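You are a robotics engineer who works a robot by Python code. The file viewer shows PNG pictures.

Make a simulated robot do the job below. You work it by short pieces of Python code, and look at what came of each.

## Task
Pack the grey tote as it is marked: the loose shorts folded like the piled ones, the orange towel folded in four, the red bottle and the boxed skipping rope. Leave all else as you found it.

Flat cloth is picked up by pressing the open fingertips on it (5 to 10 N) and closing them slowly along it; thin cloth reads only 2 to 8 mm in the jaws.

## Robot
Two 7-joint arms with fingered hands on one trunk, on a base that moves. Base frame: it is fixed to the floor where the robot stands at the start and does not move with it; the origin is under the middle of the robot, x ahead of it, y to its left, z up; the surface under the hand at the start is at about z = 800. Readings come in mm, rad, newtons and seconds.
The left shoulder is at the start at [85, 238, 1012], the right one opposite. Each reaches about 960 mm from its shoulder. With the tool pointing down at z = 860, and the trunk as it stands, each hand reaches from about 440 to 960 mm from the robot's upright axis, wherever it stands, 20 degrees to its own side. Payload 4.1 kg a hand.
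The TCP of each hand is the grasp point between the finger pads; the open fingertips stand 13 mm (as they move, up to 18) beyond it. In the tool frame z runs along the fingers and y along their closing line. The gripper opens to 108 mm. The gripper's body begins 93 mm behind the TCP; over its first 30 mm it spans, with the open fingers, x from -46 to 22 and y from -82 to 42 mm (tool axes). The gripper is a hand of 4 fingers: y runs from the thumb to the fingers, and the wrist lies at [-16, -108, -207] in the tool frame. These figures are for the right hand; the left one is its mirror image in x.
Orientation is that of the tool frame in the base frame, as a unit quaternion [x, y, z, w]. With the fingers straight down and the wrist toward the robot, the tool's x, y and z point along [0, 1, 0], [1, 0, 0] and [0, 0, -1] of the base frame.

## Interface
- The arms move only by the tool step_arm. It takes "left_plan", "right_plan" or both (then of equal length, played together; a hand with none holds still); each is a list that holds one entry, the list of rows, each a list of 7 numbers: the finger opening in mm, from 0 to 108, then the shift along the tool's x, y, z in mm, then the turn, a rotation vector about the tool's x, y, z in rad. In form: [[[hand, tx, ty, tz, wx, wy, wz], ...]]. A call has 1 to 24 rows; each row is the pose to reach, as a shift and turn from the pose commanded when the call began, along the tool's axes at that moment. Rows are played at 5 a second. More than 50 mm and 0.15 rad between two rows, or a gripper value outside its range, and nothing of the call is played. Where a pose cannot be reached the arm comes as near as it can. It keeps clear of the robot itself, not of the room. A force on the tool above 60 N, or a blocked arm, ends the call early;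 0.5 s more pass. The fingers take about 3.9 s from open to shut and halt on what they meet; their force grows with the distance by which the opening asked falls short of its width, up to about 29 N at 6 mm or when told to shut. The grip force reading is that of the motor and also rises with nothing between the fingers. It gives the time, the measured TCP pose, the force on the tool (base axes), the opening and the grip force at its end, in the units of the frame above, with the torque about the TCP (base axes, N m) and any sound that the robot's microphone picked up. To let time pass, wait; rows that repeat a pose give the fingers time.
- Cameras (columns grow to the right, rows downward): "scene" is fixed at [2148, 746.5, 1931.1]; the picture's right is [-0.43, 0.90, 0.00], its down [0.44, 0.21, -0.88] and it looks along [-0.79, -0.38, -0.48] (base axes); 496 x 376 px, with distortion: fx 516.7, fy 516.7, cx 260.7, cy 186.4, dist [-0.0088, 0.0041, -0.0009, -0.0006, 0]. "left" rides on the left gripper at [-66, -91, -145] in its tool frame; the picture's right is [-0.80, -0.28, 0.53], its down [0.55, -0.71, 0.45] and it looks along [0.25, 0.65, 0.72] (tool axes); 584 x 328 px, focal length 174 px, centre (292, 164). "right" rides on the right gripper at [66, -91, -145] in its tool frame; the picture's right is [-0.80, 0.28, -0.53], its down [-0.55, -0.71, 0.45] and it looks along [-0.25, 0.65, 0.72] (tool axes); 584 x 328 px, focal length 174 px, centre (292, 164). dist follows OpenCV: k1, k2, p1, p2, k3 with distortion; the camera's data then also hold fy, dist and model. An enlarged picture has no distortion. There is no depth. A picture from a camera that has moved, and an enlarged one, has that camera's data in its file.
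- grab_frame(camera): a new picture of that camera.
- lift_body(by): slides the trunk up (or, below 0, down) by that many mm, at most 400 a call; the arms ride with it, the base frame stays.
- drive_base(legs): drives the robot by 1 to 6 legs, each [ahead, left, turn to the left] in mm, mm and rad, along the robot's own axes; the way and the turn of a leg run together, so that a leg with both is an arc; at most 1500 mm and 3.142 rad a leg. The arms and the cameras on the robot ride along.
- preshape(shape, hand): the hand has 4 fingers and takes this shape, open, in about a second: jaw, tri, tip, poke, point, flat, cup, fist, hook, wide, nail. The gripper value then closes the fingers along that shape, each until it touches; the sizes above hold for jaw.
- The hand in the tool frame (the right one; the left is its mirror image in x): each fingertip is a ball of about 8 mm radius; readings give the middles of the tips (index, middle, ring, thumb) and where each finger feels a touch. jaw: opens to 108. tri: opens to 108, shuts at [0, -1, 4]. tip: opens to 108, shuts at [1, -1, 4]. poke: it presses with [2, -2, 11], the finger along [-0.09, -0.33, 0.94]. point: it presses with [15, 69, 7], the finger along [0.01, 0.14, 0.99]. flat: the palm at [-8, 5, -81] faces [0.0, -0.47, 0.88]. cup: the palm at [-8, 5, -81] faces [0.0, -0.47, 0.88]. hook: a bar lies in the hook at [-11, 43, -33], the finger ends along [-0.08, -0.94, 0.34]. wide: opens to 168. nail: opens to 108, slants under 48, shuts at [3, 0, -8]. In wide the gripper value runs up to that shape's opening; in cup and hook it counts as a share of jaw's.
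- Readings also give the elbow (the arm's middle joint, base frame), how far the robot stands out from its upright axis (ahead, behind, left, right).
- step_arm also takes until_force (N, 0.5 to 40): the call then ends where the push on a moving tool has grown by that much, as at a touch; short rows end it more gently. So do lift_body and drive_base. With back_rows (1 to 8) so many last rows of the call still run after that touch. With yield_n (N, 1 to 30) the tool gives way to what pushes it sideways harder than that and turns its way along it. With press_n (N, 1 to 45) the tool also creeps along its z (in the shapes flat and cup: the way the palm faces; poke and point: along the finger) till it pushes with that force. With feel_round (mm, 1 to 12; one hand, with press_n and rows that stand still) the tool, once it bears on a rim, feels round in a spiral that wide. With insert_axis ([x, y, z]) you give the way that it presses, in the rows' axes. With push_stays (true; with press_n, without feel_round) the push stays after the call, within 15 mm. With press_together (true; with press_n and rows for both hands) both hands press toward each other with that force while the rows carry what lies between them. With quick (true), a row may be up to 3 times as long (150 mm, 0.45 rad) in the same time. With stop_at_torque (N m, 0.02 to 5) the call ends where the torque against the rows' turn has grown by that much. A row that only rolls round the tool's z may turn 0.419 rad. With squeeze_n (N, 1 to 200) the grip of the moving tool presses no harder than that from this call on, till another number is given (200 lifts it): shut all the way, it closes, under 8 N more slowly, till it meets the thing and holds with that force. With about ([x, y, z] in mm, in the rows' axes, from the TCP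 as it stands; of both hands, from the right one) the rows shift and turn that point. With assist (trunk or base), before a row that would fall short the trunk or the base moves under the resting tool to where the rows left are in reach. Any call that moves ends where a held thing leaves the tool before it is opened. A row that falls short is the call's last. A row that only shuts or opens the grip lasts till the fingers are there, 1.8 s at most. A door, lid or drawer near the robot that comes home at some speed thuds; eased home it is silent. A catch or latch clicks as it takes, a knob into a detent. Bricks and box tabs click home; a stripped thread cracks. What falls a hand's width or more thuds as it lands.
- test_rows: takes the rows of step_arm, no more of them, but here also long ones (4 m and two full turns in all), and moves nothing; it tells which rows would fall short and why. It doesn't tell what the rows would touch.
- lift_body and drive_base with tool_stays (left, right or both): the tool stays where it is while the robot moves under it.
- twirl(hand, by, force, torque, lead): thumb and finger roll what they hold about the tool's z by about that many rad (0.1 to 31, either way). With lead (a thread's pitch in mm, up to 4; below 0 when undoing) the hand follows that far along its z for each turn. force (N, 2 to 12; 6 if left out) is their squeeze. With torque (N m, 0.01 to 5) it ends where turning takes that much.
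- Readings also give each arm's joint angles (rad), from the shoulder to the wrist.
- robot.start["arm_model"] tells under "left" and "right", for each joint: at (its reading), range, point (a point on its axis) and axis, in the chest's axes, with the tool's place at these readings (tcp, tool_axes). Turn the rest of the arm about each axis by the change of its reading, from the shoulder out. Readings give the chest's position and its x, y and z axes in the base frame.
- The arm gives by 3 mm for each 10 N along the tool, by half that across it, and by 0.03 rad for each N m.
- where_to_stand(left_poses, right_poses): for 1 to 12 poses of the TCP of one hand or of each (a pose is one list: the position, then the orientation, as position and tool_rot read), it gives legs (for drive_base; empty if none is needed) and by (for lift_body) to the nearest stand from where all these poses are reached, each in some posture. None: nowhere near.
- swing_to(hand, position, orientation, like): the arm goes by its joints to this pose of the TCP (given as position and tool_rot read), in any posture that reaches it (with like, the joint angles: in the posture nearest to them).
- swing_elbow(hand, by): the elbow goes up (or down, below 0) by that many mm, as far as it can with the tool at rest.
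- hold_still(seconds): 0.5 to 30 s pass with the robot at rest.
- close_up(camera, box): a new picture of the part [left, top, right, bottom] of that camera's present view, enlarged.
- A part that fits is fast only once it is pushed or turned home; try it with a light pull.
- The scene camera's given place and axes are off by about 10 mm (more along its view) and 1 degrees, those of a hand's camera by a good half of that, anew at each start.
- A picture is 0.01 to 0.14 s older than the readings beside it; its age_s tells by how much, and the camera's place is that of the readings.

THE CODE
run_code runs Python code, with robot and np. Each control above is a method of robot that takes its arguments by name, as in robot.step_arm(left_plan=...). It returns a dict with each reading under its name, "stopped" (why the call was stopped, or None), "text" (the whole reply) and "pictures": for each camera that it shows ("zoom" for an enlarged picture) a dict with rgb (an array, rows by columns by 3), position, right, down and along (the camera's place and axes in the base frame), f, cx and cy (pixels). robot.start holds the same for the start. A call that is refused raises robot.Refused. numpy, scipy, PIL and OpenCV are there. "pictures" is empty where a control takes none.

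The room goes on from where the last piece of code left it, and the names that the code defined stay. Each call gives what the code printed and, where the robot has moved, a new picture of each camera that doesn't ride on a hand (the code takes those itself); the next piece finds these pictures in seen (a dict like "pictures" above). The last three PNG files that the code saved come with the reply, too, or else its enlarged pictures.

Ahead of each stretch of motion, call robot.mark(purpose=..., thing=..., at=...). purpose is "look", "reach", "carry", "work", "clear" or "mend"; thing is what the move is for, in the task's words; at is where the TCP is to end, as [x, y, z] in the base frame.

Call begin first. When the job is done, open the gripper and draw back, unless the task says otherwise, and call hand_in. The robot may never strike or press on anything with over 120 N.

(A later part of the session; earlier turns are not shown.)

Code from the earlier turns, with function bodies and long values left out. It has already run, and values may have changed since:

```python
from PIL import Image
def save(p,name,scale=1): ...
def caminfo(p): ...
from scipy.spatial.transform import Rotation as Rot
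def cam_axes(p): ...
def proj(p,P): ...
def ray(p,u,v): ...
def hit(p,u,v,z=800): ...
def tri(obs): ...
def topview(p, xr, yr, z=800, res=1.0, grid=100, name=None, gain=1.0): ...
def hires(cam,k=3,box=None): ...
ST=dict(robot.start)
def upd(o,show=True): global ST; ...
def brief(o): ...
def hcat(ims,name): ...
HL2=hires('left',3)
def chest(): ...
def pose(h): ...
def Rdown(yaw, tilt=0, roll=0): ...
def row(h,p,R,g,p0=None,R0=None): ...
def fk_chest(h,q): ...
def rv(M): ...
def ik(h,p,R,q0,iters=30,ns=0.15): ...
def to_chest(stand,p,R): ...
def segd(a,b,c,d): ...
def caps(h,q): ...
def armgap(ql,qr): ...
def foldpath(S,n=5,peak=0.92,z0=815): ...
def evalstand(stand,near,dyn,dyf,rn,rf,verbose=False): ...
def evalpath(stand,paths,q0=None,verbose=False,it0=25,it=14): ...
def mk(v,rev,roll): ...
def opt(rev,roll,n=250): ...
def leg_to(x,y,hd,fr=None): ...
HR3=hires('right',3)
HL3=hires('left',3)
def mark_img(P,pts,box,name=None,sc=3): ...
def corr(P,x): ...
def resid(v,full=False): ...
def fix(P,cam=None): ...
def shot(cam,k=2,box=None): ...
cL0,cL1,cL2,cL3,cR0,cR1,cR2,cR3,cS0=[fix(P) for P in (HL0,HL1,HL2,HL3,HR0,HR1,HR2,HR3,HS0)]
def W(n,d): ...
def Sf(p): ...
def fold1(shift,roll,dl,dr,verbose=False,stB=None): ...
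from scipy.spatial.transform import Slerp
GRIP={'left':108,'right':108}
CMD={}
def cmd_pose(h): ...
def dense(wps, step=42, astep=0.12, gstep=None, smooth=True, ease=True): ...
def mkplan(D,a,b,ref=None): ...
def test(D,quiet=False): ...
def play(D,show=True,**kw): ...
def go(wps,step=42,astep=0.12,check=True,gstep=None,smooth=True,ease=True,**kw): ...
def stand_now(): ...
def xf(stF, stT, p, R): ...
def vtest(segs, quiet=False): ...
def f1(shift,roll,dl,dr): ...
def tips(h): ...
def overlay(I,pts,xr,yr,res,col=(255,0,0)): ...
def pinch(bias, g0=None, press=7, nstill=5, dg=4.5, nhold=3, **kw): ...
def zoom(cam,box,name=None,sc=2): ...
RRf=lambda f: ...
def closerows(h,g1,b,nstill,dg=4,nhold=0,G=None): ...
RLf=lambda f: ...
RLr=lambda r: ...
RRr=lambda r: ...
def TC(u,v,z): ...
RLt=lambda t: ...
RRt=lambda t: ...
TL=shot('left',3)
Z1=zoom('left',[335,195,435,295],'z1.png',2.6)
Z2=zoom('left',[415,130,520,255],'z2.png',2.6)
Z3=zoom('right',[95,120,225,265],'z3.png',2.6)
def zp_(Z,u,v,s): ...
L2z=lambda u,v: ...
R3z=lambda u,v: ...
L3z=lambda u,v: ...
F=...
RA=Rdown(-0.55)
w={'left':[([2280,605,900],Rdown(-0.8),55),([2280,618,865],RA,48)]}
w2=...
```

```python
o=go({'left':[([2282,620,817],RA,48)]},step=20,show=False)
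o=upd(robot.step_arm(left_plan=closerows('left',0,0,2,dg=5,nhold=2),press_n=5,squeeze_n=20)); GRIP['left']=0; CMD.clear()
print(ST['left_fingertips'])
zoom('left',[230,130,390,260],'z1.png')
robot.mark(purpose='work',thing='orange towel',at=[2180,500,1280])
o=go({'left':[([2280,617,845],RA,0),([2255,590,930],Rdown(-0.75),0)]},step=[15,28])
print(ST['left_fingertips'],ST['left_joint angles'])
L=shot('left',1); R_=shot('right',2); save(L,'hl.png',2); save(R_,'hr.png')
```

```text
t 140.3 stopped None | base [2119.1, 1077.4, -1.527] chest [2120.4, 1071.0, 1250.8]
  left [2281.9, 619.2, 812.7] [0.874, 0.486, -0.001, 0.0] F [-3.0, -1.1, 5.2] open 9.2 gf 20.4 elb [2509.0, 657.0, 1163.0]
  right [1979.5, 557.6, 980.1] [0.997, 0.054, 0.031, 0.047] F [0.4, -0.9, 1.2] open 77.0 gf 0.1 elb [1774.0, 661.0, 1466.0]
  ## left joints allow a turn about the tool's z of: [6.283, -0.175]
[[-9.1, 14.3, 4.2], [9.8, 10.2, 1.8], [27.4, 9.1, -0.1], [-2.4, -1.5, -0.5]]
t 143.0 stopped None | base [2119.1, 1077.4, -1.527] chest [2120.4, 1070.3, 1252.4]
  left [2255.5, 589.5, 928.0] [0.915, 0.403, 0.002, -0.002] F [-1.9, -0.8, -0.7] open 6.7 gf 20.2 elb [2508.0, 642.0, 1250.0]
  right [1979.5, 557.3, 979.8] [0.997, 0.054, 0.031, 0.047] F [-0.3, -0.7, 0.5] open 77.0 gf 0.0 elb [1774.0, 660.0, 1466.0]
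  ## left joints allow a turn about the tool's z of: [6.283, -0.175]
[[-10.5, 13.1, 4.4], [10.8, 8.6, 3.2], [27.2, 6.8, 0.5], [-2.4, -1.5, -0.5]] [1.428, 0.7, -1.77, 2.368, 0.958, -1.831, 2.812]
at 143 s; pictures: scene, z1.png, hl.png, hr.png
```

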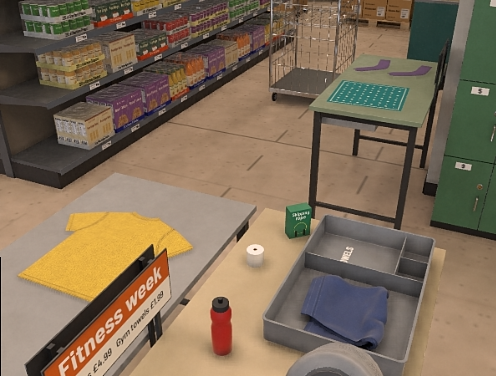

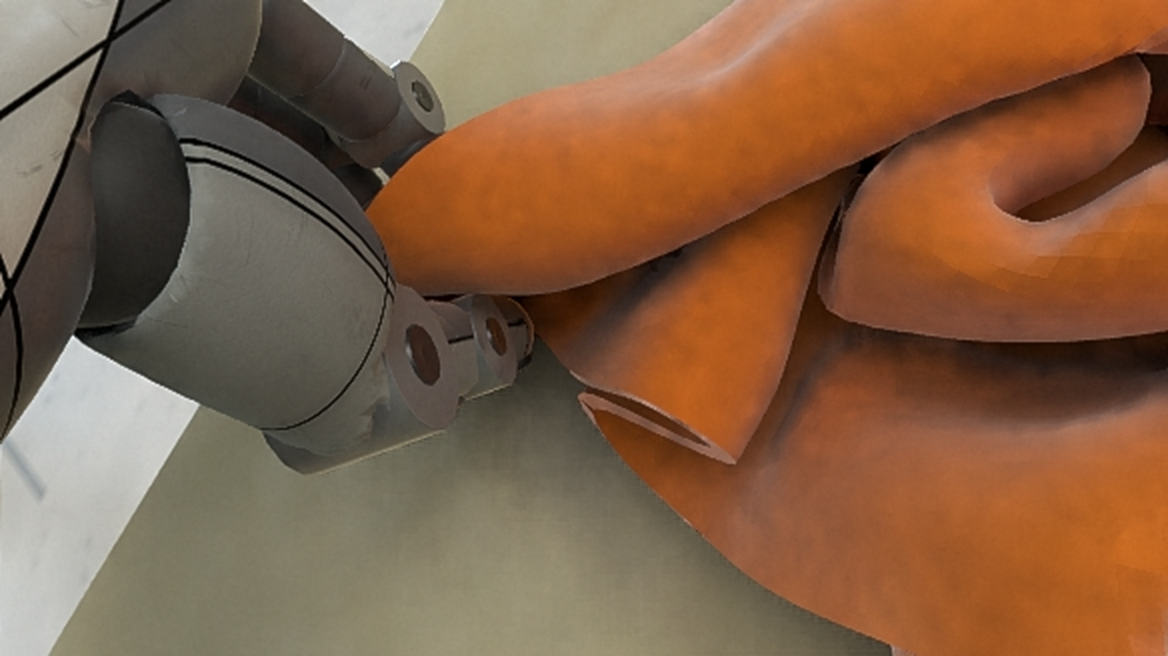

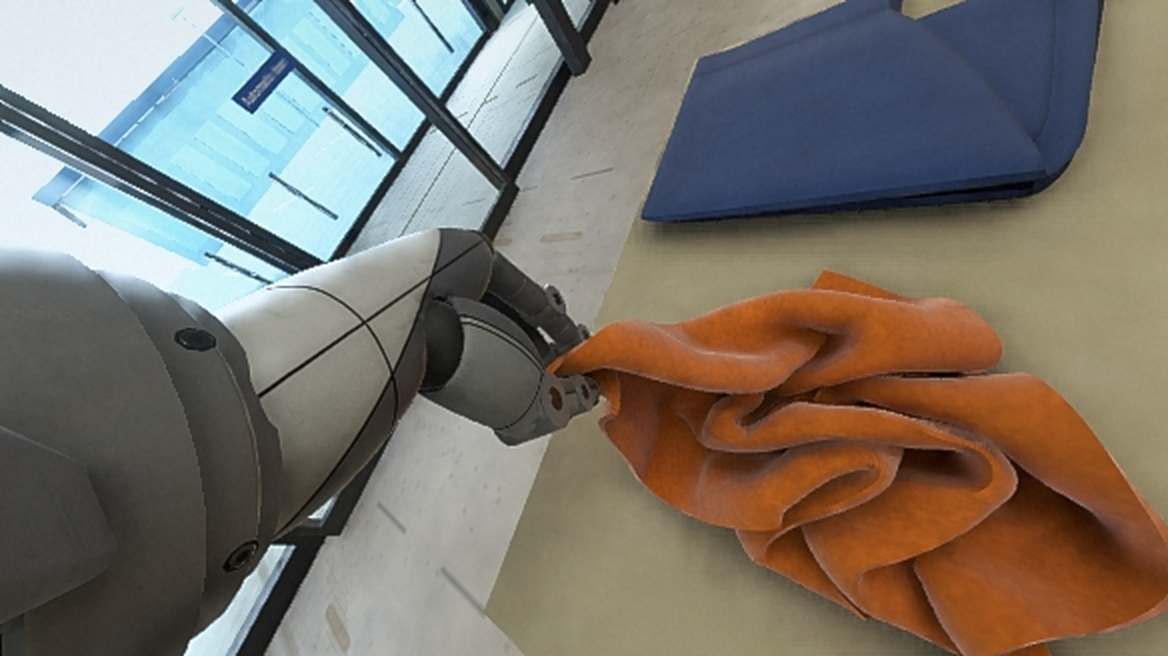

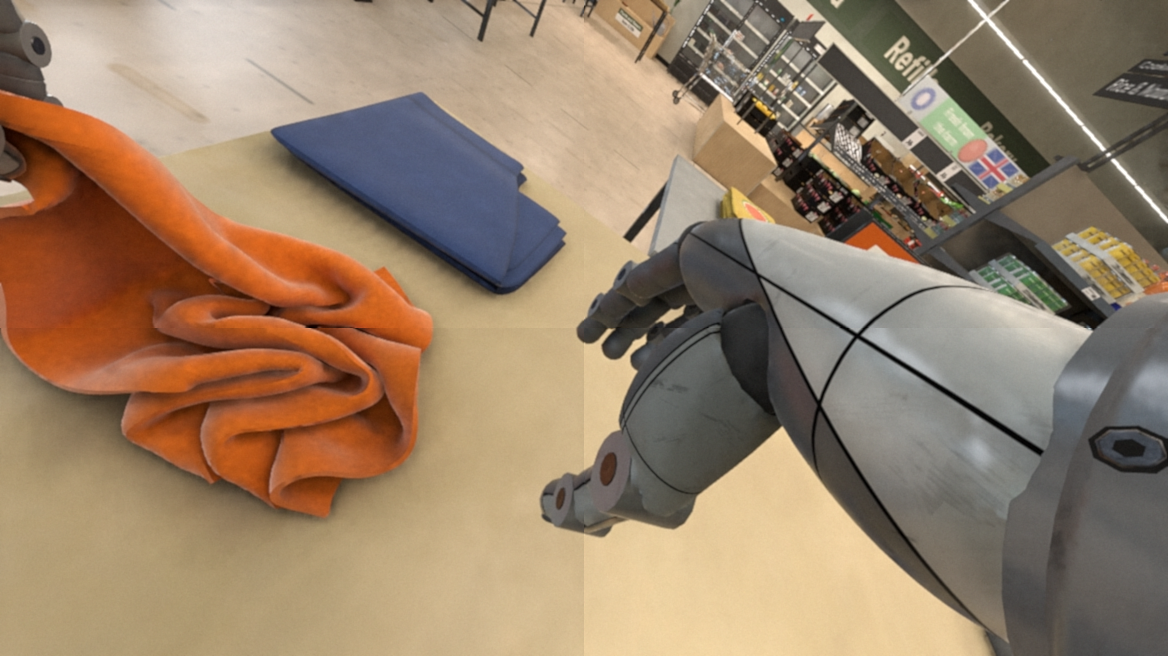

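```python
w={'left':[([2215,555,1080],Rdown(-1.2,0.25),0),([2170,520,1310],Rdown(-1.6,0.75),0)],
   'right':[([1900,560,975],Rdown(-1.2,0.35,0.15),77),([1830,580,960],Rdown(-0.75,0.7,0.35),77)]}
D=dense(w,step=32)
if test(D):
    robot.mark(purpose='work',thing='orange towel',at=[2170,520,1460])
    o=play(D)
    if not o['stopped']: o=upd(robot.lift_body(by=150))
    print(ST['left_joint angles'],ST['right_joint angles'])
    L=shot('left',2); R_=shot('right',2); save(L,'hl.png'); save(R_,'hr.png')
```

```text
rows 14 : every row is in reach
t 147.4 stopped None | base [2119.1, 1077.4, -1.527] chest [2119.0, 1071.1, 1251.4]
  left [2171.2, 518.0, 1307.4] [0.931, -0.011, -0.004, 0.364] F [-2.1, -2.0, -2.5] open 5.5 gf 20.2 elb [2526.0, 666.1, 1378.0]
  right [1831.4, 578.8, 960.8] [0.826, 0.422, 0.284, 0.245] F [-4.3, 1.4, 0.9] open 79.2 gf 0.0 elb [1516.0, 881.0, 1266.0]
  ## left joints allow a turn about the tool's z of: [5.061, -0.873] / right joints allow a turn about the tool's z of: [0.873, -1.222]
t 150.2 stopped None | base [2119.1, 1077.4, -1.527] chest [2118.5, 1070.2, 1401.0]
  left [2170.5, 517.5, 1456.0] [0.931, -0.011, -0.004, 0.364] F [-2.4, -1.1, -2.1] open 5.5 gf 20.3 elb [2526.0, 666.0, 1528.0]
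  right [1830.7, 578.6, 1109.8] [0.824, 0.424, 0.286, 0.244] F [-3.9, 0.2, 1.7] open 79.2 gf 0.1 elb [1516.0, 881.0, 1415.0]
[1.705, 0.857, -1.325, 2.506, 0.45, -1.869, 1.822] [0.585, 1.597, -1.117, 1.838, -2.805, -0.695, -1.969]
at 152 s; pictures: scene, hl.png, hr.png
```

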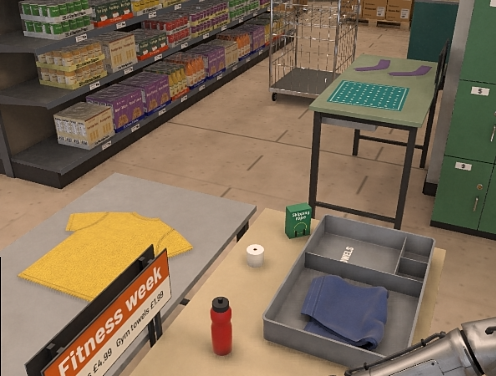

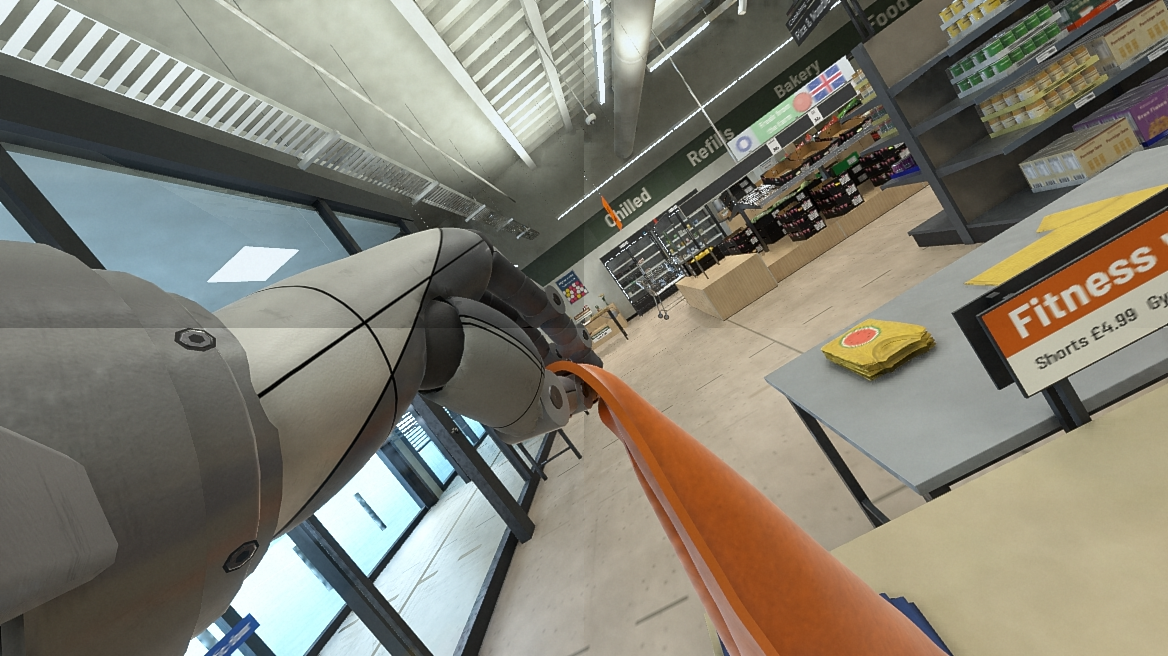

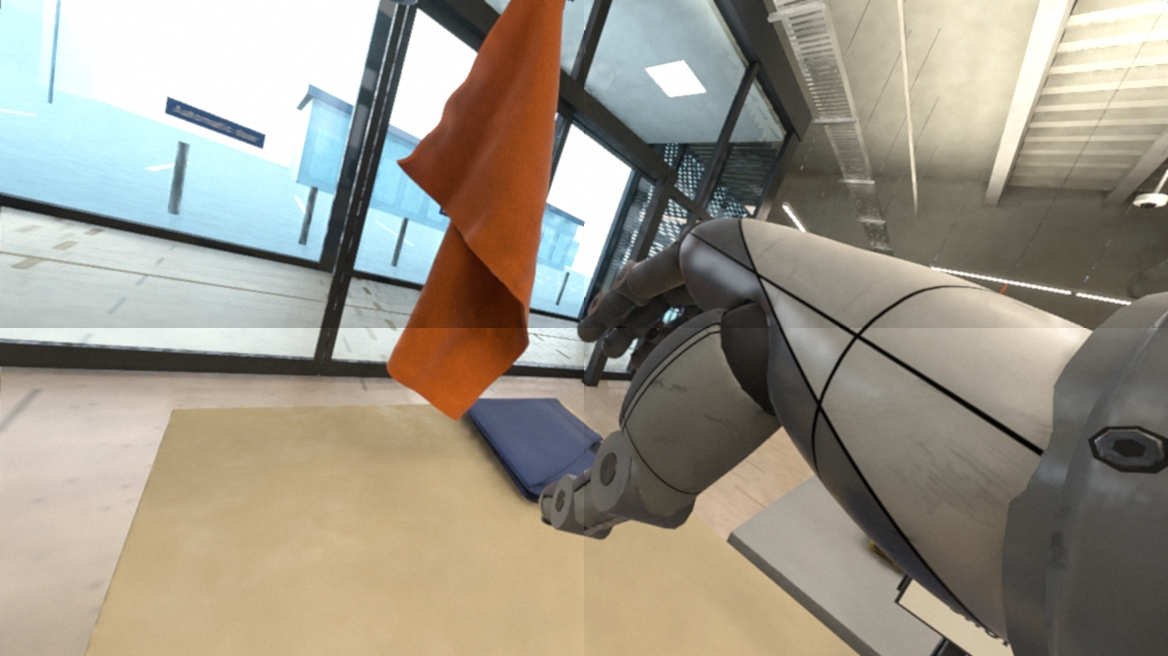

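```python
def hitx(p,u,v,x):
    d=ray(p,u,v); o_=np.array(p['position']); return o_+d*(x-o_[0])/d[0]
print(R_['position'])
for n,(u,v) in dict(corner=(398,161),low=(458,419),left=(388,365),right=(528,340),kink=(452,218),top=(535,0)).items(): print(n,np.round(hitx(R_,u,v,2150)),np.round(hitx(R_,u,v,2100)))
RH1=R_; LH1=L
zoom('right',[170,0,300,220],'z1.png',3)
zoom('left',[270,170,490,328],'z2.png',2)
```

```text
[1716.90804405  698.26805118 1173.3982078 ]
corner [2150.  629. 1207.] [2100.  637. 1203.]
low [2150.  477.  905.] [2100.  502.  936.]
left [2150.  586.  981.] [2100.  599. 1003.]
right [2150.  407. 1040.] [2100.  440. 1055.]
kink [2150.  562. 1172.] [2100.  578. 1172.]
top [2150.  542. 1422.] [2100.  560. 1394.]
at 152 s; pictures: z1.png, z2.png
```

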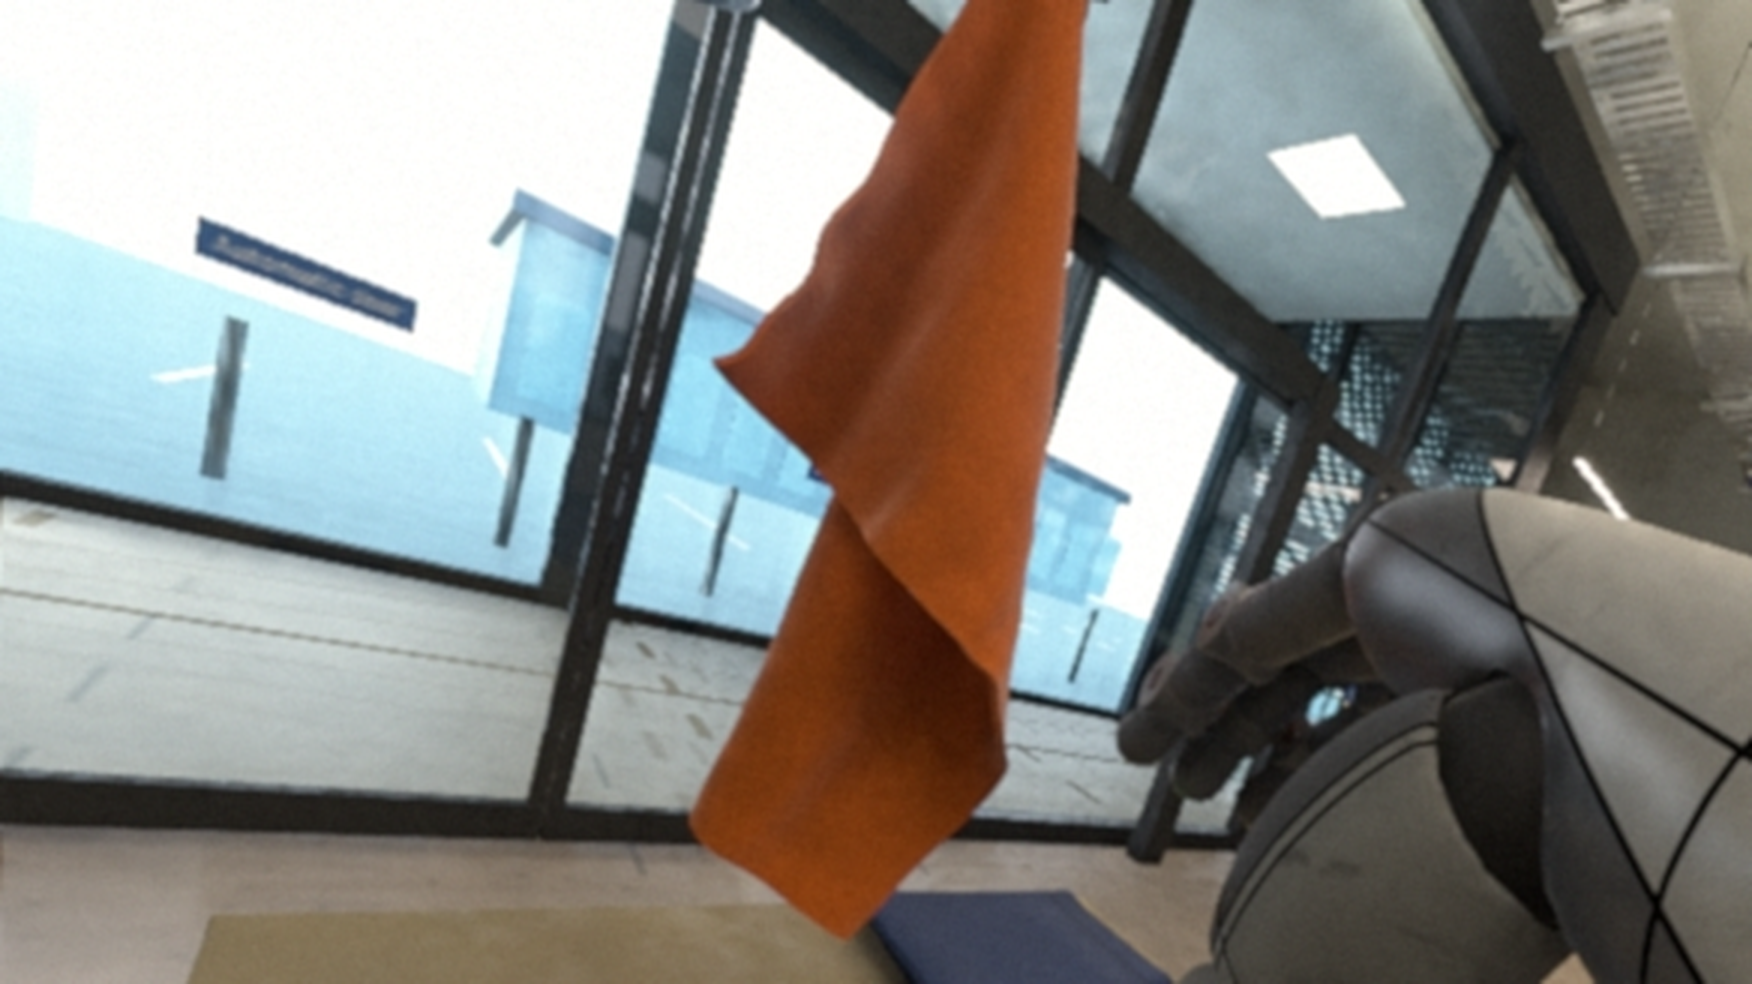

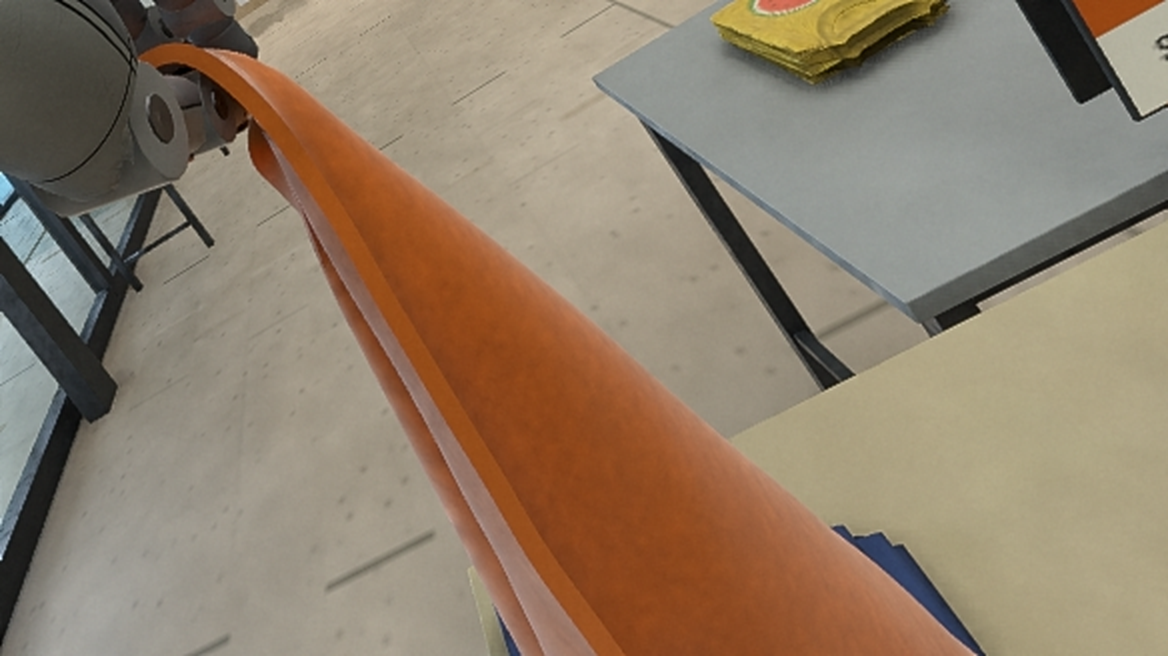

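```python
def Rxz(x,z):
    z=np.array(z,float); z/=np.linalg.norm(z); x=np.array(x,float); x-=z*(x@z); x/=np.linalg.norm(x)
    return Rot.from_matrix(np.array([x,np.cross(z,x),z]).T)
def Rhs(phi,dip):  # fingers point against the flap (azimuth phi), dipping by dip; tool x up
    return Rxz([0,0,1],[-np.cos(phi)*np.cos(dip),-np.sin(phi)*np.cos(dip),-np.sin(dip)])
sE=(1570,1060,-1.51,1401)
for lyaw,ltilt in((-1.0,0.6),(-0.8,0.6),(-1.2,0.6)):
  for dip in(0.35,0.7):
    phi=np.radians(100)+(lyaw+1.6); Lp=np.array([1540,400,1420.]); C=Lp+[110*np.cos(phi),110*np.sin(phi),-245]; Rg=Rhs(phi,dip); zt=Rg.apply([0,0,1])
    seg={'left':[(Lp,Rdown(lyaw,ltilt),0),(Lp,Rdown(lyaw,ltilt),0),([1600,420,1360],Rdown(-1.3,0.55),0),([1640,450,1320],Rdown(-1.51,0.5),0)],
         'right':[(C-zt*90,Rg,60),(C+zt*25,Rg,60),([1410,450,1250],Rdown(-1.3,0.5,0.6),0),([1385,435,1320],Rdown(-1.51,0.5),0)]}
    print(lyaw,dip,np.round(evalpath(sE,{h:[a[:2] for a in seg[h]] for h in seg},verbose=(dip==0.7 and lyaw==-1.0)),2)); vtest([(sE,seg)])
```

```text
-1.0 0.35 [  0.   145.44  17.94]
rows 37 : right hand would fall short: row 21, 22, 23, 24 (row 21: joint 3, 7 at its end (1 is at the shoulder); short by 5.0 mm and 0.07 rad; another posture of the arm reaches the last pose; with assist the robot looks for a place from which the rows are in reach)
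0 [ 2.34  0.33 -1.96  1.79  1.27 -1.61  2.34] [ 0.95  1.21 -0.85  2.51 -2.62  1.64 -0.56] 114 29.7
1 [ 2.34  0.33 -1.96  1.79  1.28 -1.61  2.34] [ 1.63  0.91 -1.84  2.28 -2.73  1.45  0.05] 95 29.7
2 [ 2.1   0.64 -1.91  2.15  0.82 -1.57  2.31] [ 1.2   1.51 -1.31  2.05 -2.52  0.11 -1.57] 152 29.7
3 [ 1.87  0.85 -1.84  2.34  0.52 -1.51  2.15] [ 1.49  1.38 -1.21  2.26 -2.43  1.23 -1.7 ] 145 29.7
-1.0 0.7 [ 0.   95.14 29.75]
rows 39 : right hand would fall short: row 8, 9, 10, 11, 21, 22, 23, 24 (row 8: joint 3, 7 at its end (1 is at the shoulder); short by 23.0 mm and 0.209 rad; another posture of the arm reaches the last pose; with assist the robot looks for a place from which the rows are in reach)
-0.8 0.35 [  0.17 145.44   0.  ]
rows 35 : right hand would fall short: row 21, 22, 23, 24 (row 21: joint 3, 7 at its end (1 is at the shoulder); short by 19.0 mm and 0.192 rad; another posture of the arm reaches the last pose; with assist the robot looks for a place from which the rows are in reach)
-0.8 0.7 [9.0000e-02 1.1897e+02 0.0000e+00]
rows 36 : right hand would fall short: row 21, 22, 23, 24 (row 21: joint 3, 7 at its end (1 is at the shoulder); short by 10.0 mm and 0.105 rad; another posture of the arm reaches the last pose; with assist the robot looks for a place from which the rows are in reach)
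-1.2 0.35 [  0.   145.44  82.68]
rows 41 : right hand would fall short: row 9, 10, 11, 21, 22, 23, 24 (row 9: joint 4, 7 at its end (1 is at the shoulder); short by 12.0 mm and 0.105 rad; another posture of the arm reaches the last pose; with assist the robot looks for a place from which the rows are in reach)
-1.2 0.7 [ 0.   24.53  9.14]
rows 42 : right hand would fall short: row 6, 7, 8, 9, 10, 11, 12, 13, 21, 22, 23, 24 (row 6: joint 3, 7 at its end (1 is at the shoulder); short by 6.0 mm and 0.052 rad; another posture of the arm reaches the last pose; with assist the robot looks for a place from which the rows are in reach)
at 152 s; pictures: scene
```

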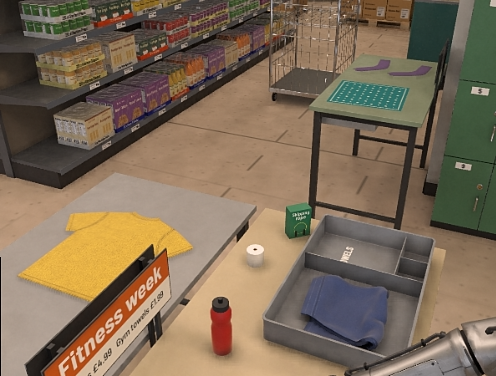

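```python
for lyaw,ltilt,Lp in((-0.8,0.6,[1540,400,1420.]),(-0.8,0.5,[1560,420,1390.]),(-0.9,0.6,[1560,420,1390.])):
  for dip in(0.3,):
    phi=np.radians(100)+(lyaw+1.6); Lp=np.array(Lp); C=Lp+[110*np.cos(phi),110*np.sin(phi),-245]; Rg=Rhs(phi,dip); zt=Rg.apply([0,0,1])
    seg={'left':[(Lp,Rdown(lyaw,ltilt),0),(Lp,Rdown(lyaw,ltilt),0),([1640,450,1320],Rdown(-1.51,0.5),0),([1640,380,1050],Rdown(-1.51,0.4),0),([1630,620,840],Rdown(-1.51,0.7),0)],
         'right':[(C-zt*90,Rg,60),(C+zt*25,Rg,60),([1385,435,1320],Rdown(-1.51,0.5),0),([1385,365,1050],Rdown(-1.51,0.4),0),([1375,605,840],Rdown(-1.51,0.7),0)]}
    print(lyaw,dip,np.round(evalpath(sE,{h:[a[:2] for a in seg[h]] for h in seg},verbose=True),2)); vtest([(sE,{h:seg[h][:4] for h in seg})])
```

```text
0 [ 2.41  0.2  -2.04  1.62  1.51 -1.64  2.35] [-0.07  0.3   0.29  2.31 -2.41  0.99 -2.01] 201 0.0
1 [ 2.41  0.2  -2.04  1.62  1.51 -1.63  2.35] [ 0.05 -0.08  0.22  2.14 -2.63  0.97 -2.26] 189 0.0
2 [ 2.    0.83 -1.98  2.34  0.53 -1.42  2.25] [ 0.83  1.04 -0.31  2.25 -2.51  1.54 -2.22] 145 0.0
3 [ 1.32  0.6  -1.88  1.81  0.12 -1.3   2.12] [ 0.67  0.94 -0.78  1.87 -2.86  1.03 -2.03] 142 17.8
4 [ 0.47  0.4  -1.83  1.5  -0.89 -1.59  2.16] [-0.47  0.19 -0.11  1.75 -2.86 -0.06 -3.  ] 147 65.9
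-0.8 0.3 [  0.   142.16  65.91]
rows 43 : right hand would fall short: row 15, 16, 17, 18, 19, 20, 21, 22, 23, 24 (row 15: joint 3, 7 at its end (1 is at the shoulder); short by 14.0 mm and 0.07 rad; another posture of the arm reaches the last pose; with assist the robot looks for a place from which the rows are in reach)
0 [ 2.38  0.28 -2.    1.75  1.53 -1.61  2.42] [-0.16  0.15  0.27  2.31 -2.42  0.94 -2.16] 218 0.0
1 [ 2.38  0.28 -2.01  1.75  1.53 -1.61  2.42] [-0.05 -0.14  0.17  2.13 -2.63  0.88 -2.34] 197 0.0
2 [ 1.99  0.83 -1.97  2.34  0.53 -1.43  2.25] [ 0.79  0.99 -0.25  2.25 -2.53  1.57 -2.28] 145 0.0
3 [ 1.32  0.6  -1.88  1.81  0.12 -1.3   2.12] [ 0.66  0.93 -0.77  1.87 -2.86  1.03 -2.03] 142 17.8
4 [ 0.47  0.4  -1.82  1.5  -0.89 -1.59  2.16] [-0.47  0.19 -0.11  1.75 -2.86 -0.06 -3.  ] 147 65.9
-0.8 0.3 [  0.   142.14  65.91]
rows 44 : right hand would fall short: row 16, 17, 18, 19, 20, 21, 22, 23, 24 (row 16: joint 3, 7 at its end (1 is at the shoulder); short by 43.0 mm and 0.175 rad; another posture of the arm reaches the last pose; with assist the robot looks for a place from which the rows are in reach)
0 [ 2.37  0.3  -2.01  1.84  1.37 -1.63  2.47] [-0.22 -0.1   0.3   2.4  -2.53  1.   -2.29] 201 0.0
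1 [ 2.37  0.3  -2.01  1.84  1.37 -1.63  2.47] [-0.11 -0.27  0.16  2.18 -2.76  0.84 -2.36] 189 0.0
2 [ 1.97  0.83 -1.95  2.34  0.53 -1.44  2.23] [ 0.76  0.93 -0.19  2.26 -2.56  1.61 -2.34] 145 0.0
3 [ 1.31  0.6  -1.87  1.81  0.11 -1.3   2.11] [ 0.65  0.93 -0.76  1.87 -2.86  1.03 -2.05] 142 17.8
4 [ 0.47  0.4  -1.82  1.5  -0.89 -1.59  2.16] [-0.47  0.19 -0.11  1.75 -2.86 -0.06 -3.  ] 147 65.9
-0.9 0.3 [  0.   142.11  65.91]
rows 44 : right hand would fall short: row 16, 17, 18, 19, 20, 21, 22, 23, 24 (row 16: joint 3, 7 at its end (1 is at the shoulder); short by 36.0 mm and 0.175 rad; another posture of the arm reaches the last pose; with assist the robot looks for a place from which the rows are in reach)
at 152 s; pictures: scene
```

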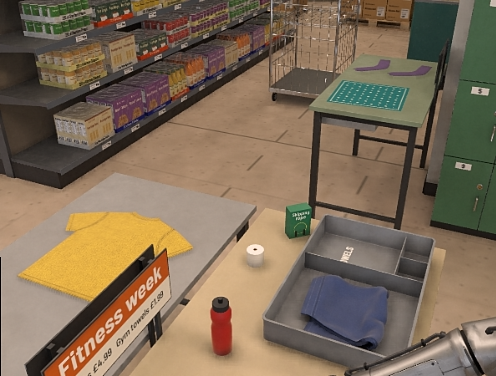

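```python
q0={'right':[0.9,1.0,-0.9,2.2,0.5,-1.2,2.0]}
lyaw,ltilt,Lp,dip=-0.9,0.6,np.array([1570,430,1390.]),0.3
for dip in (0.3,0.0):
  for lyaw in (-0.9,-0.7):
    phi=np.radians(100)+(lyaw+1.6); C=Lp+[110*np.cos(phi),110*np.sin(phi),-245]; Rg=Rhs(phi,dip); zt=Rg.apply([0,0,1])
    seg={'left':[(Lp,Rdown(lyaw,ltilt),0),(Lp,Rdown(lyaw,ltilt),0),([1600,440,1360],Rdown(-1.2,0.55),0),([1640,450,1320],Rdown(-1.51,0.5),0),([1640,380,1050],Rdown(-1.51,0.4),0)],
         'right':[(C-zt*110,Rg,60),(C+zt*25,Rg,60),([1420,460,1250],Slerp([0,1],Rot.concatenate([Rg,Rdown(-1.51,0.5)]))(0.5),0),([1385,435,1320],Rdown(-1.51,0.5),0),([1385,365,1050],Rdown(-1.51,0.4),0)]}
    print(dip,lyaw,np.round(evalpath(sE,{h:[a[:2] for a in seg[h]] for h in seg},q0=q0,verbose=True,it0=60,it=30),2))
for zc in(1401,1300,1200):
  for t in (0.3,0.7):
    seg={'left':[([1640,380,1050],Rdown(-1.51,0.4)),([1635,500,940],Rdown(-1.51,t)),([1630,600,840],Rdown(-1.51,t))],'right':[([1385,365,1050],Rdown(-1.51,0.4)),([1380,485,940],Rdown(-1.51,t)),([1375,585,840],Rdown(-1.51,t))]}
    for yb in(1060,1130): print(zc,t,yb,np.round(evalpath((1470,yb,-1.51,zc),seg,q0=q0,it0=50,it=30),2))
```

```text
0 [ 2.38  0.32 -2.02  1.9   1.38 -1.63  2.49] [-0.15  0.77 -0.63  2.49 -0.54 -0.93  2.43] 203 0.0
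1 [ 2.38  0.32 -2.02  1.9   1.38 -1.63  2.49] [-0.02  0.23 -0.57  2.19 -0.49 -0.88  2.02] 189 0.0
2 [ 2.16  0.58 -1.92  2.17  0.95 -1.64  2.41] [ 0.35  0.55 -0.42  2.45  0.   -1.44  1.4 ] 108 0.0
3 [ 1.78  0.85 -1.73  2.34  0.5  -1.56  2.07] [ 0.72  0.89 -0.55  2.43  0.3  -1.65  1.08] 145 0.0
4 [ 1.08  0.6  -1.58  1.79  0.02 -1.34  1.84] [ 0.4   0.67 -0.71  1.89 -0.08 -1.07  1.05] 145 0.0
0.3 -0.9 [3.0000e-02 1.0844e+02 0.0000e+00]
0 [ 2.44  0.19 -2.09  1.73  1.62 -1.64  2.5 ] [-0.14  0.89 -0.44  2.38 -0.18 -0.61  2.3 ] 203 0.0
1 [ 2.44  0.19 -2.09  1.73  1.62 -1.64  2.5 ] [ 0.05  0.43 -0.54  2.19 -0.17 -0.75  1.95] 189 0.0
2 [ 2.16  0.58 -1.92  2.17  0.95 -1.64  2.41] [ 0.46  0.98 -0.64  2.45  0.14 -1.23  1.78] 113 0.0
3 [ 1.78  0.85 -1.73  2.34  0.5  -1.56  2.07] [ 0.77  0.99 -0.64  2.44  0.33 -1.59  1.18] 145 0.0
4 [ 1.08  0.6  -1.58  1.79  0.02 -1.34  1.84] [ 0.46  0.76 -0.82  1.89 -0.08 -1.06  1.19] 145 0.0
0.3 -0.7 [7.000e-02 1.132e+02 0.000e+00]
0 [ 2.38  0.32 -2.02  1.9   1.38 -1.63  2.49] [-0.42  0.23 -0.33  2.28 -0.4  -0.28  2.05] 243 0.0
1 [ 2.38  0.32 -2.02  1.9   1.38 -1.63  2.49] [-0.17 -0.01 -0.41  2.06 -0.51 -0.38  1.97] 189 0.0
2 [ 2.16  0.58 -1.92  2.17  0.95 -1.64  2.41] [ 0.33  0.87 -0.6   2.42 -0.11 -1.14  1.85] 123 0.0
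3 [ 1.78  0.85 -1.73  2.34  0.5  -1.56  2.07] [ 0.77  0.99 -0.63  2.44  0.33 -1.6   1.18] 145 0.0
4 [ 1.08  0.6  -1.58  1.79  0.02 -1.34  1.84] [ 0.46  0.76 -0.82  1.89 -0.08 -1.06  1.18] 145 0.0
0.0 -0.9 [8.0000e-02 1.2318e+02 0.0000e+00]
0 [ 2.44  0.19 -2.09  1.73  1.62 -1.64  2.5 ] [-0.29  0.51 -0.29  2.22  0.04 -0.21  1.93] 243 0.0
1 [ 2.44  0.19 -2.09  1.73  1.62 -1.64  2.5 ] [-0.07  0.2  -0.39  2.09 -0.05 -0.39  1.78] 189 0.0
2 [ 2.16  0.58 -1.92  2.17  0.95 -1.64  2.41] [ 0.38  1.03 -0.65  2.41  0.   -1.    1.94] 128 0.0
3 [ 1.78  0.85 -1.73  2.34  0.5  -1.56  2.07] [ 0.81  1.05 -0.7   2.44  0.34 -1.56  1.25] 145 0.0
4 [ 1.08  0.6  -1.58  1.79  0.02 -1.34  1.84] [ 0.5   0.8  -0.89  1.9  -0.08 -1.05  1.26] 145 0.0
0.0 -0.7 [7.0000e-02 1.2769e+02 0.0000e+00]
1401 0.3 1060 [  0.59 145.44   0.  ]
1401 0.3 1130 [  0.77 145.44   0.  ]
1401 0.7 1060 [  0.66 145.44   0.  ]
1401 0.7 1130 [  0.74 145.44   0.  ]
1300 0.3 1060 [  0.34 145.44   0.  ]
1300 0.3 1130 [  0.52 145.44   0.  ]
1300 0.7 1060 [  0.49 145.44   0.  ]
1300 0.7 1130 [  0.65 145.44   0.  ]
1200 0.3 1060 [  0.15 145.44   0.  ]
1200 0.3 1130 [  0.27 145.44   0.  ]
1200 0.7 1060 [  0.25 145.44   0.  ]
1200 0.7 1130 [  0.42 145.44   0.  ]
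at 152 s; pictures: none, as the robot has not moved
```

```python
lyaw=-0.8; Lp=np.array([1570,430,1390.]); phi=np.radians(100)+(lyaw+1.6); C=Lp+[110*np.cos(phi),110*np.sin(phi),-245]; Rg=Rhs(phi,0.25)
pre=np.array([1305,540,1150.])
p_,R__=to_chest(sE,pre,Rg); q,e,m=ik('right',p_,R__,[-0.1,0.8,-0.6,2.3,-0.3,-0.7,2.2],iters=60); print(np.round(q,2),e,m)
print('corner in tool frame',Rg.inv().apply(C-pre))
pn,Rn=xf(sE,stand_now(),pre,Rg); print(pn)
robot.mark(purpose='reach',thing='orange towel',at=C.tolist())
o=upd(robot.swing_to(hand='right',position=pn.tolist(),orientation=Rn.as_quat().tolist(),like=[float(a) for a in q])); CMD.clear()
print(ST['right_joint angles'])
robot.mark(purpose='carry',thing='orange towel',at=Lp.tolist())
o=upd(robot.drive_base(legs=[leg_to(*sE[:3])]))
o=go({'left':[(Lp,Rdown(lyaw,0.6),0)]},step=25,astep=0.09)
L=shot('left',2); R_=shot('right',2); save(L,'hl.png'); save(R_,'hr.png')
```

```text
[-0.34  0.75 -0.21  2.31 -0.06 -0.42  2.12] 2.5579538487363607e-13 0.20162452687579613
corner in tool frame [ 37.47203528 -57.79360067 166.96224495]
[1845.29871736  561.9799212  1150.        ]
t 157.0 stopped None | base [2119.1, 1077.4, -1.527] chest [2119.2, 1071.6, 1400.4]
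  left [2170.5, 517.6, 1457.0] [0.931, -0.011, -0.004, 0.364] F [-2.5, 0.2, -1.7] open 5.5 gf 20.1 elb [2525.0, 666.0, 1528.0]
  right [1845.5, 561.5, 1150.1] [0.753, -0.238, 0.585, 0.184] F [3.3, -2.0, -1.1] open 79.2 gf 0.2 elb [1587.0, 1068.0, 1169.0]
[-0.349, 0.911, -0.276, 2.251, -0.429, -0.354, 2.581]
t 161.1 stopped None | base [1566.0, 1057.3, -1.518] chest [1565.1, 1053.8, 1400.4]
  left [1620.4, 500.3, 1457.0] [0.931, -0.007, -0.003, 0.364] F [-1.7, -0.3, -3.0] open 5.5 gf 20.1 elb [1974.0, 651.0, 1528.0]
  right [1295.1, 541.8, 1150.1] [0.754, -0.235, 0.586, 0.182] F [2.8, -1.8, 0.3] open 79.2 gf 0.1 elb [1033.0, 1046.0, 1169.0]
t 164.2 stopped None | base [1566.1, 1057.3, -1.518] chest [1563.6, 1053.5, 1400.4]
  left [1569.3, 430.1, 1390.2] [0.886, 0.357, 0.111, 0.275] F [-3.8, 0.5, -0.9] open 5.2 gf 20.4 elb [1750.0, 660.0, 1636.0]
  right [1295.1, 541.8, 1150.2] [0.754, -0.235, 0.586, 0.182] F [2.1, -1.8, -0.6] open 79.2 gf 0.0 elb [1033.0, 1046.0, 1169.0]
  ## left joints allow a turn about the tool's z of: [4.189, -0.698]
at 169 s; pictures: scene, hl.png, hr.png
```

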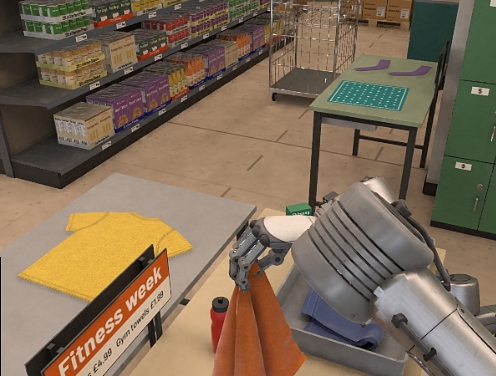

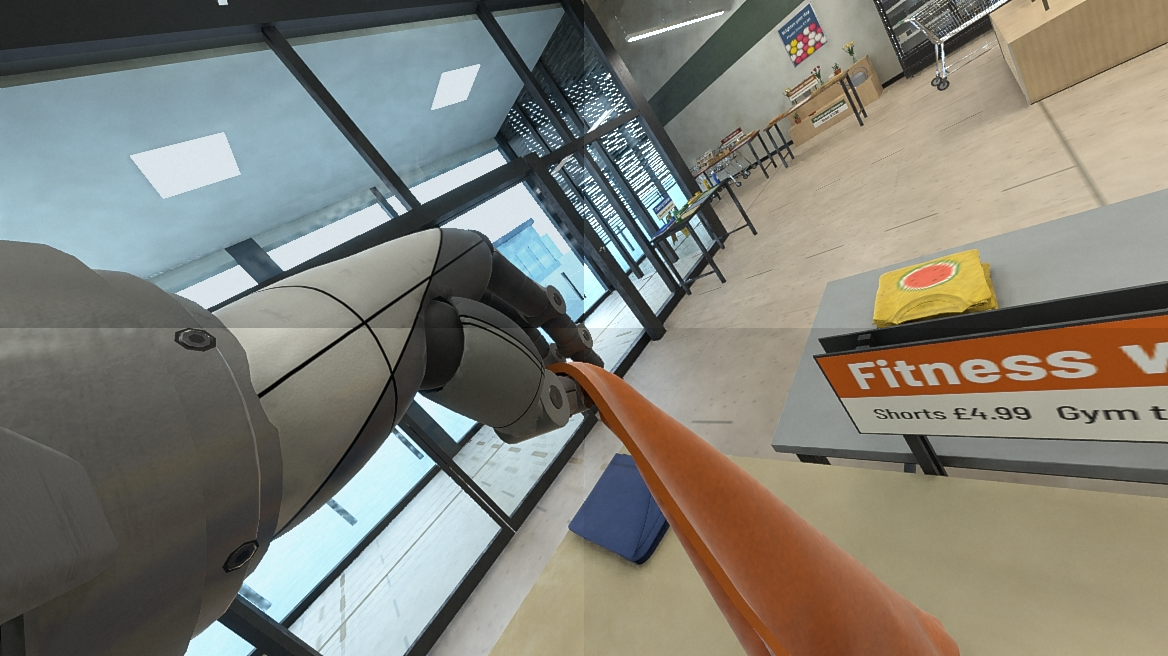

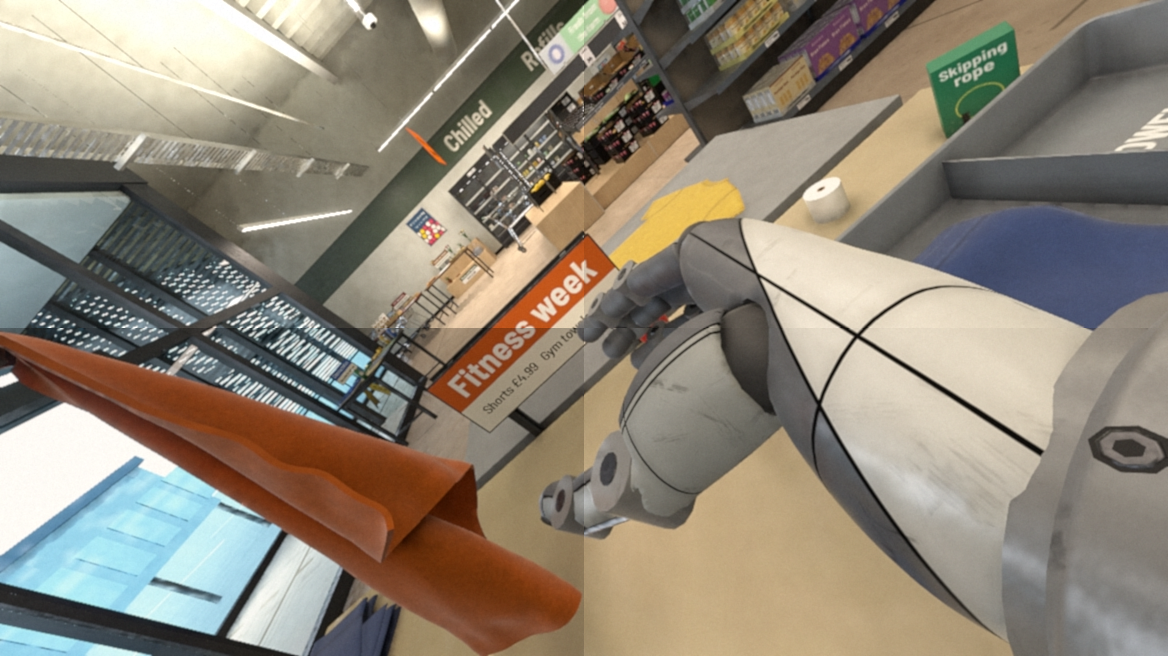

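```python
Zs=zoom('scene',[205,250,325,376],'z1.png',2.4); Zr=zoom('right',[90,195,270,310],'z2.png',2.4)
```

```text
at 169 s; pictures: z1.png, z2.png
```

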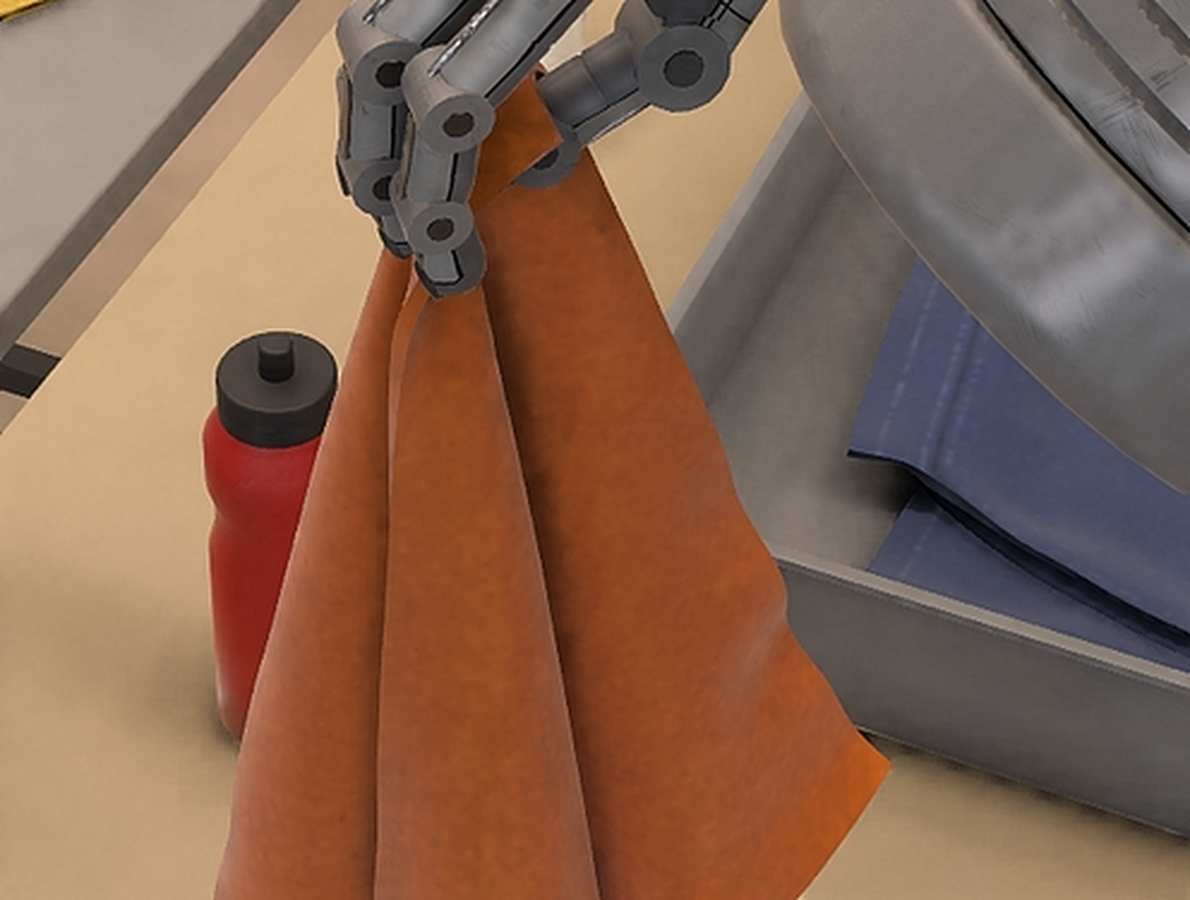

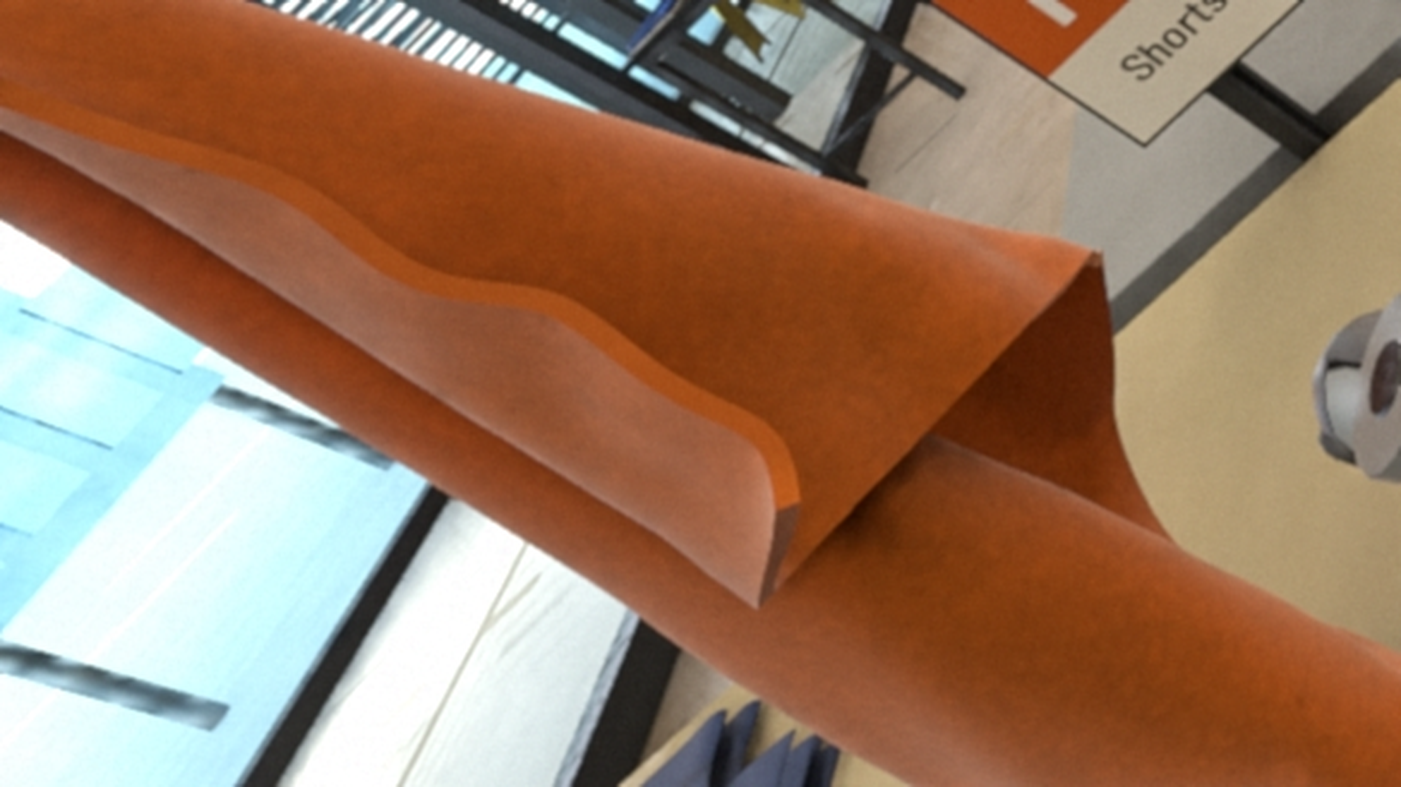

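```python
Cn,r1=tri([zp_(Zs,891,766,2.4),zp_(Zr,786,505,2.4)]); print(Cn,r1)
def on_edge(obsA,polyB,PB,sB):
    best=None
    for a,b in zip(polyB[:-1],polyB[1:]):
        for t in np.linspace(0,1,30):
            u=np.array(a)*(1-t)+np.array(b)*t; X,r=tri([obsA,zp_(PB,u[0],u[1],sB)])
            if best is None or r[0]<best[1]: best=(X,r[0],np.round(u))
    return best
up=[(786,505),(775,445),(680,390),(560,305),(430,285),(300,200),(130,140),(0,95)]
for u,v in((858,730),(828,675),(790,630),(780,570),(740,500),(700,395)): print((u,v),on_edge(zp_(Zs,u,v,2.4),up,Zr,2.4))
lo=[(786,505),(775,560),(765,603),(850,515),(935,435),(1098,258)]
for u,v in((860,815),(830,857),(798,899)): print((u,v),on_edge(zp_(Zs,u,v,2.4),lo,Zr,2.4))
print('cam',Zr['position'], 'check left tips in scene',proj(Zs,tips('left'))*2.4)
```

```text
[1470.   505.6 1143.9] [0.4 0.4]
(858, 730) (array([1469.2,  495.5, 1151.5]), np.float64(0.0), array([772., 443.]))
(828, 675) (array([1474.7,  488.2, 1173.6]), np.float64(0.2), array([668., 381.]))
(790, 630) (array([1481. ,  479. , 1192.2]), np.float64(0.1), array([581., 320.]))
(780, 570) (array([1488.6,  478.7, 1220.3]), np.float64(0.1), array([417., 276.]))
(740, 500) (array([1495.3,  469.5, 1246.9]), np.float64(0.1), array([282., 194.]))
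(700, 395) (array([1508.8,  463.6, 1290.8]), np.float64(0.0), array([ 4., 97.]))
(860, 815) (array([1483.7,  502.7, 1136.7]), np.float64(0.0), array([778., 545.]))
(830, 857) (array([1495.5,  499.2, 1130.7]), np.float64(0.0), array([773., 570.]))
(798, 899) (array([1507.4,  495.2, 1124.8]), np.float64(0.0), array([767., 593.]))
cam [1242.07315698  680.58550849 1245.3757906 ] check left tips in scene [[394.00720866 151.8414351 ]
 [435.88972338 210.39873395]
 [472.69943193 248.50243838]
 [459.43948976 172.72658873]]
at 169 s; pictures: none, as the robot has not moved
```

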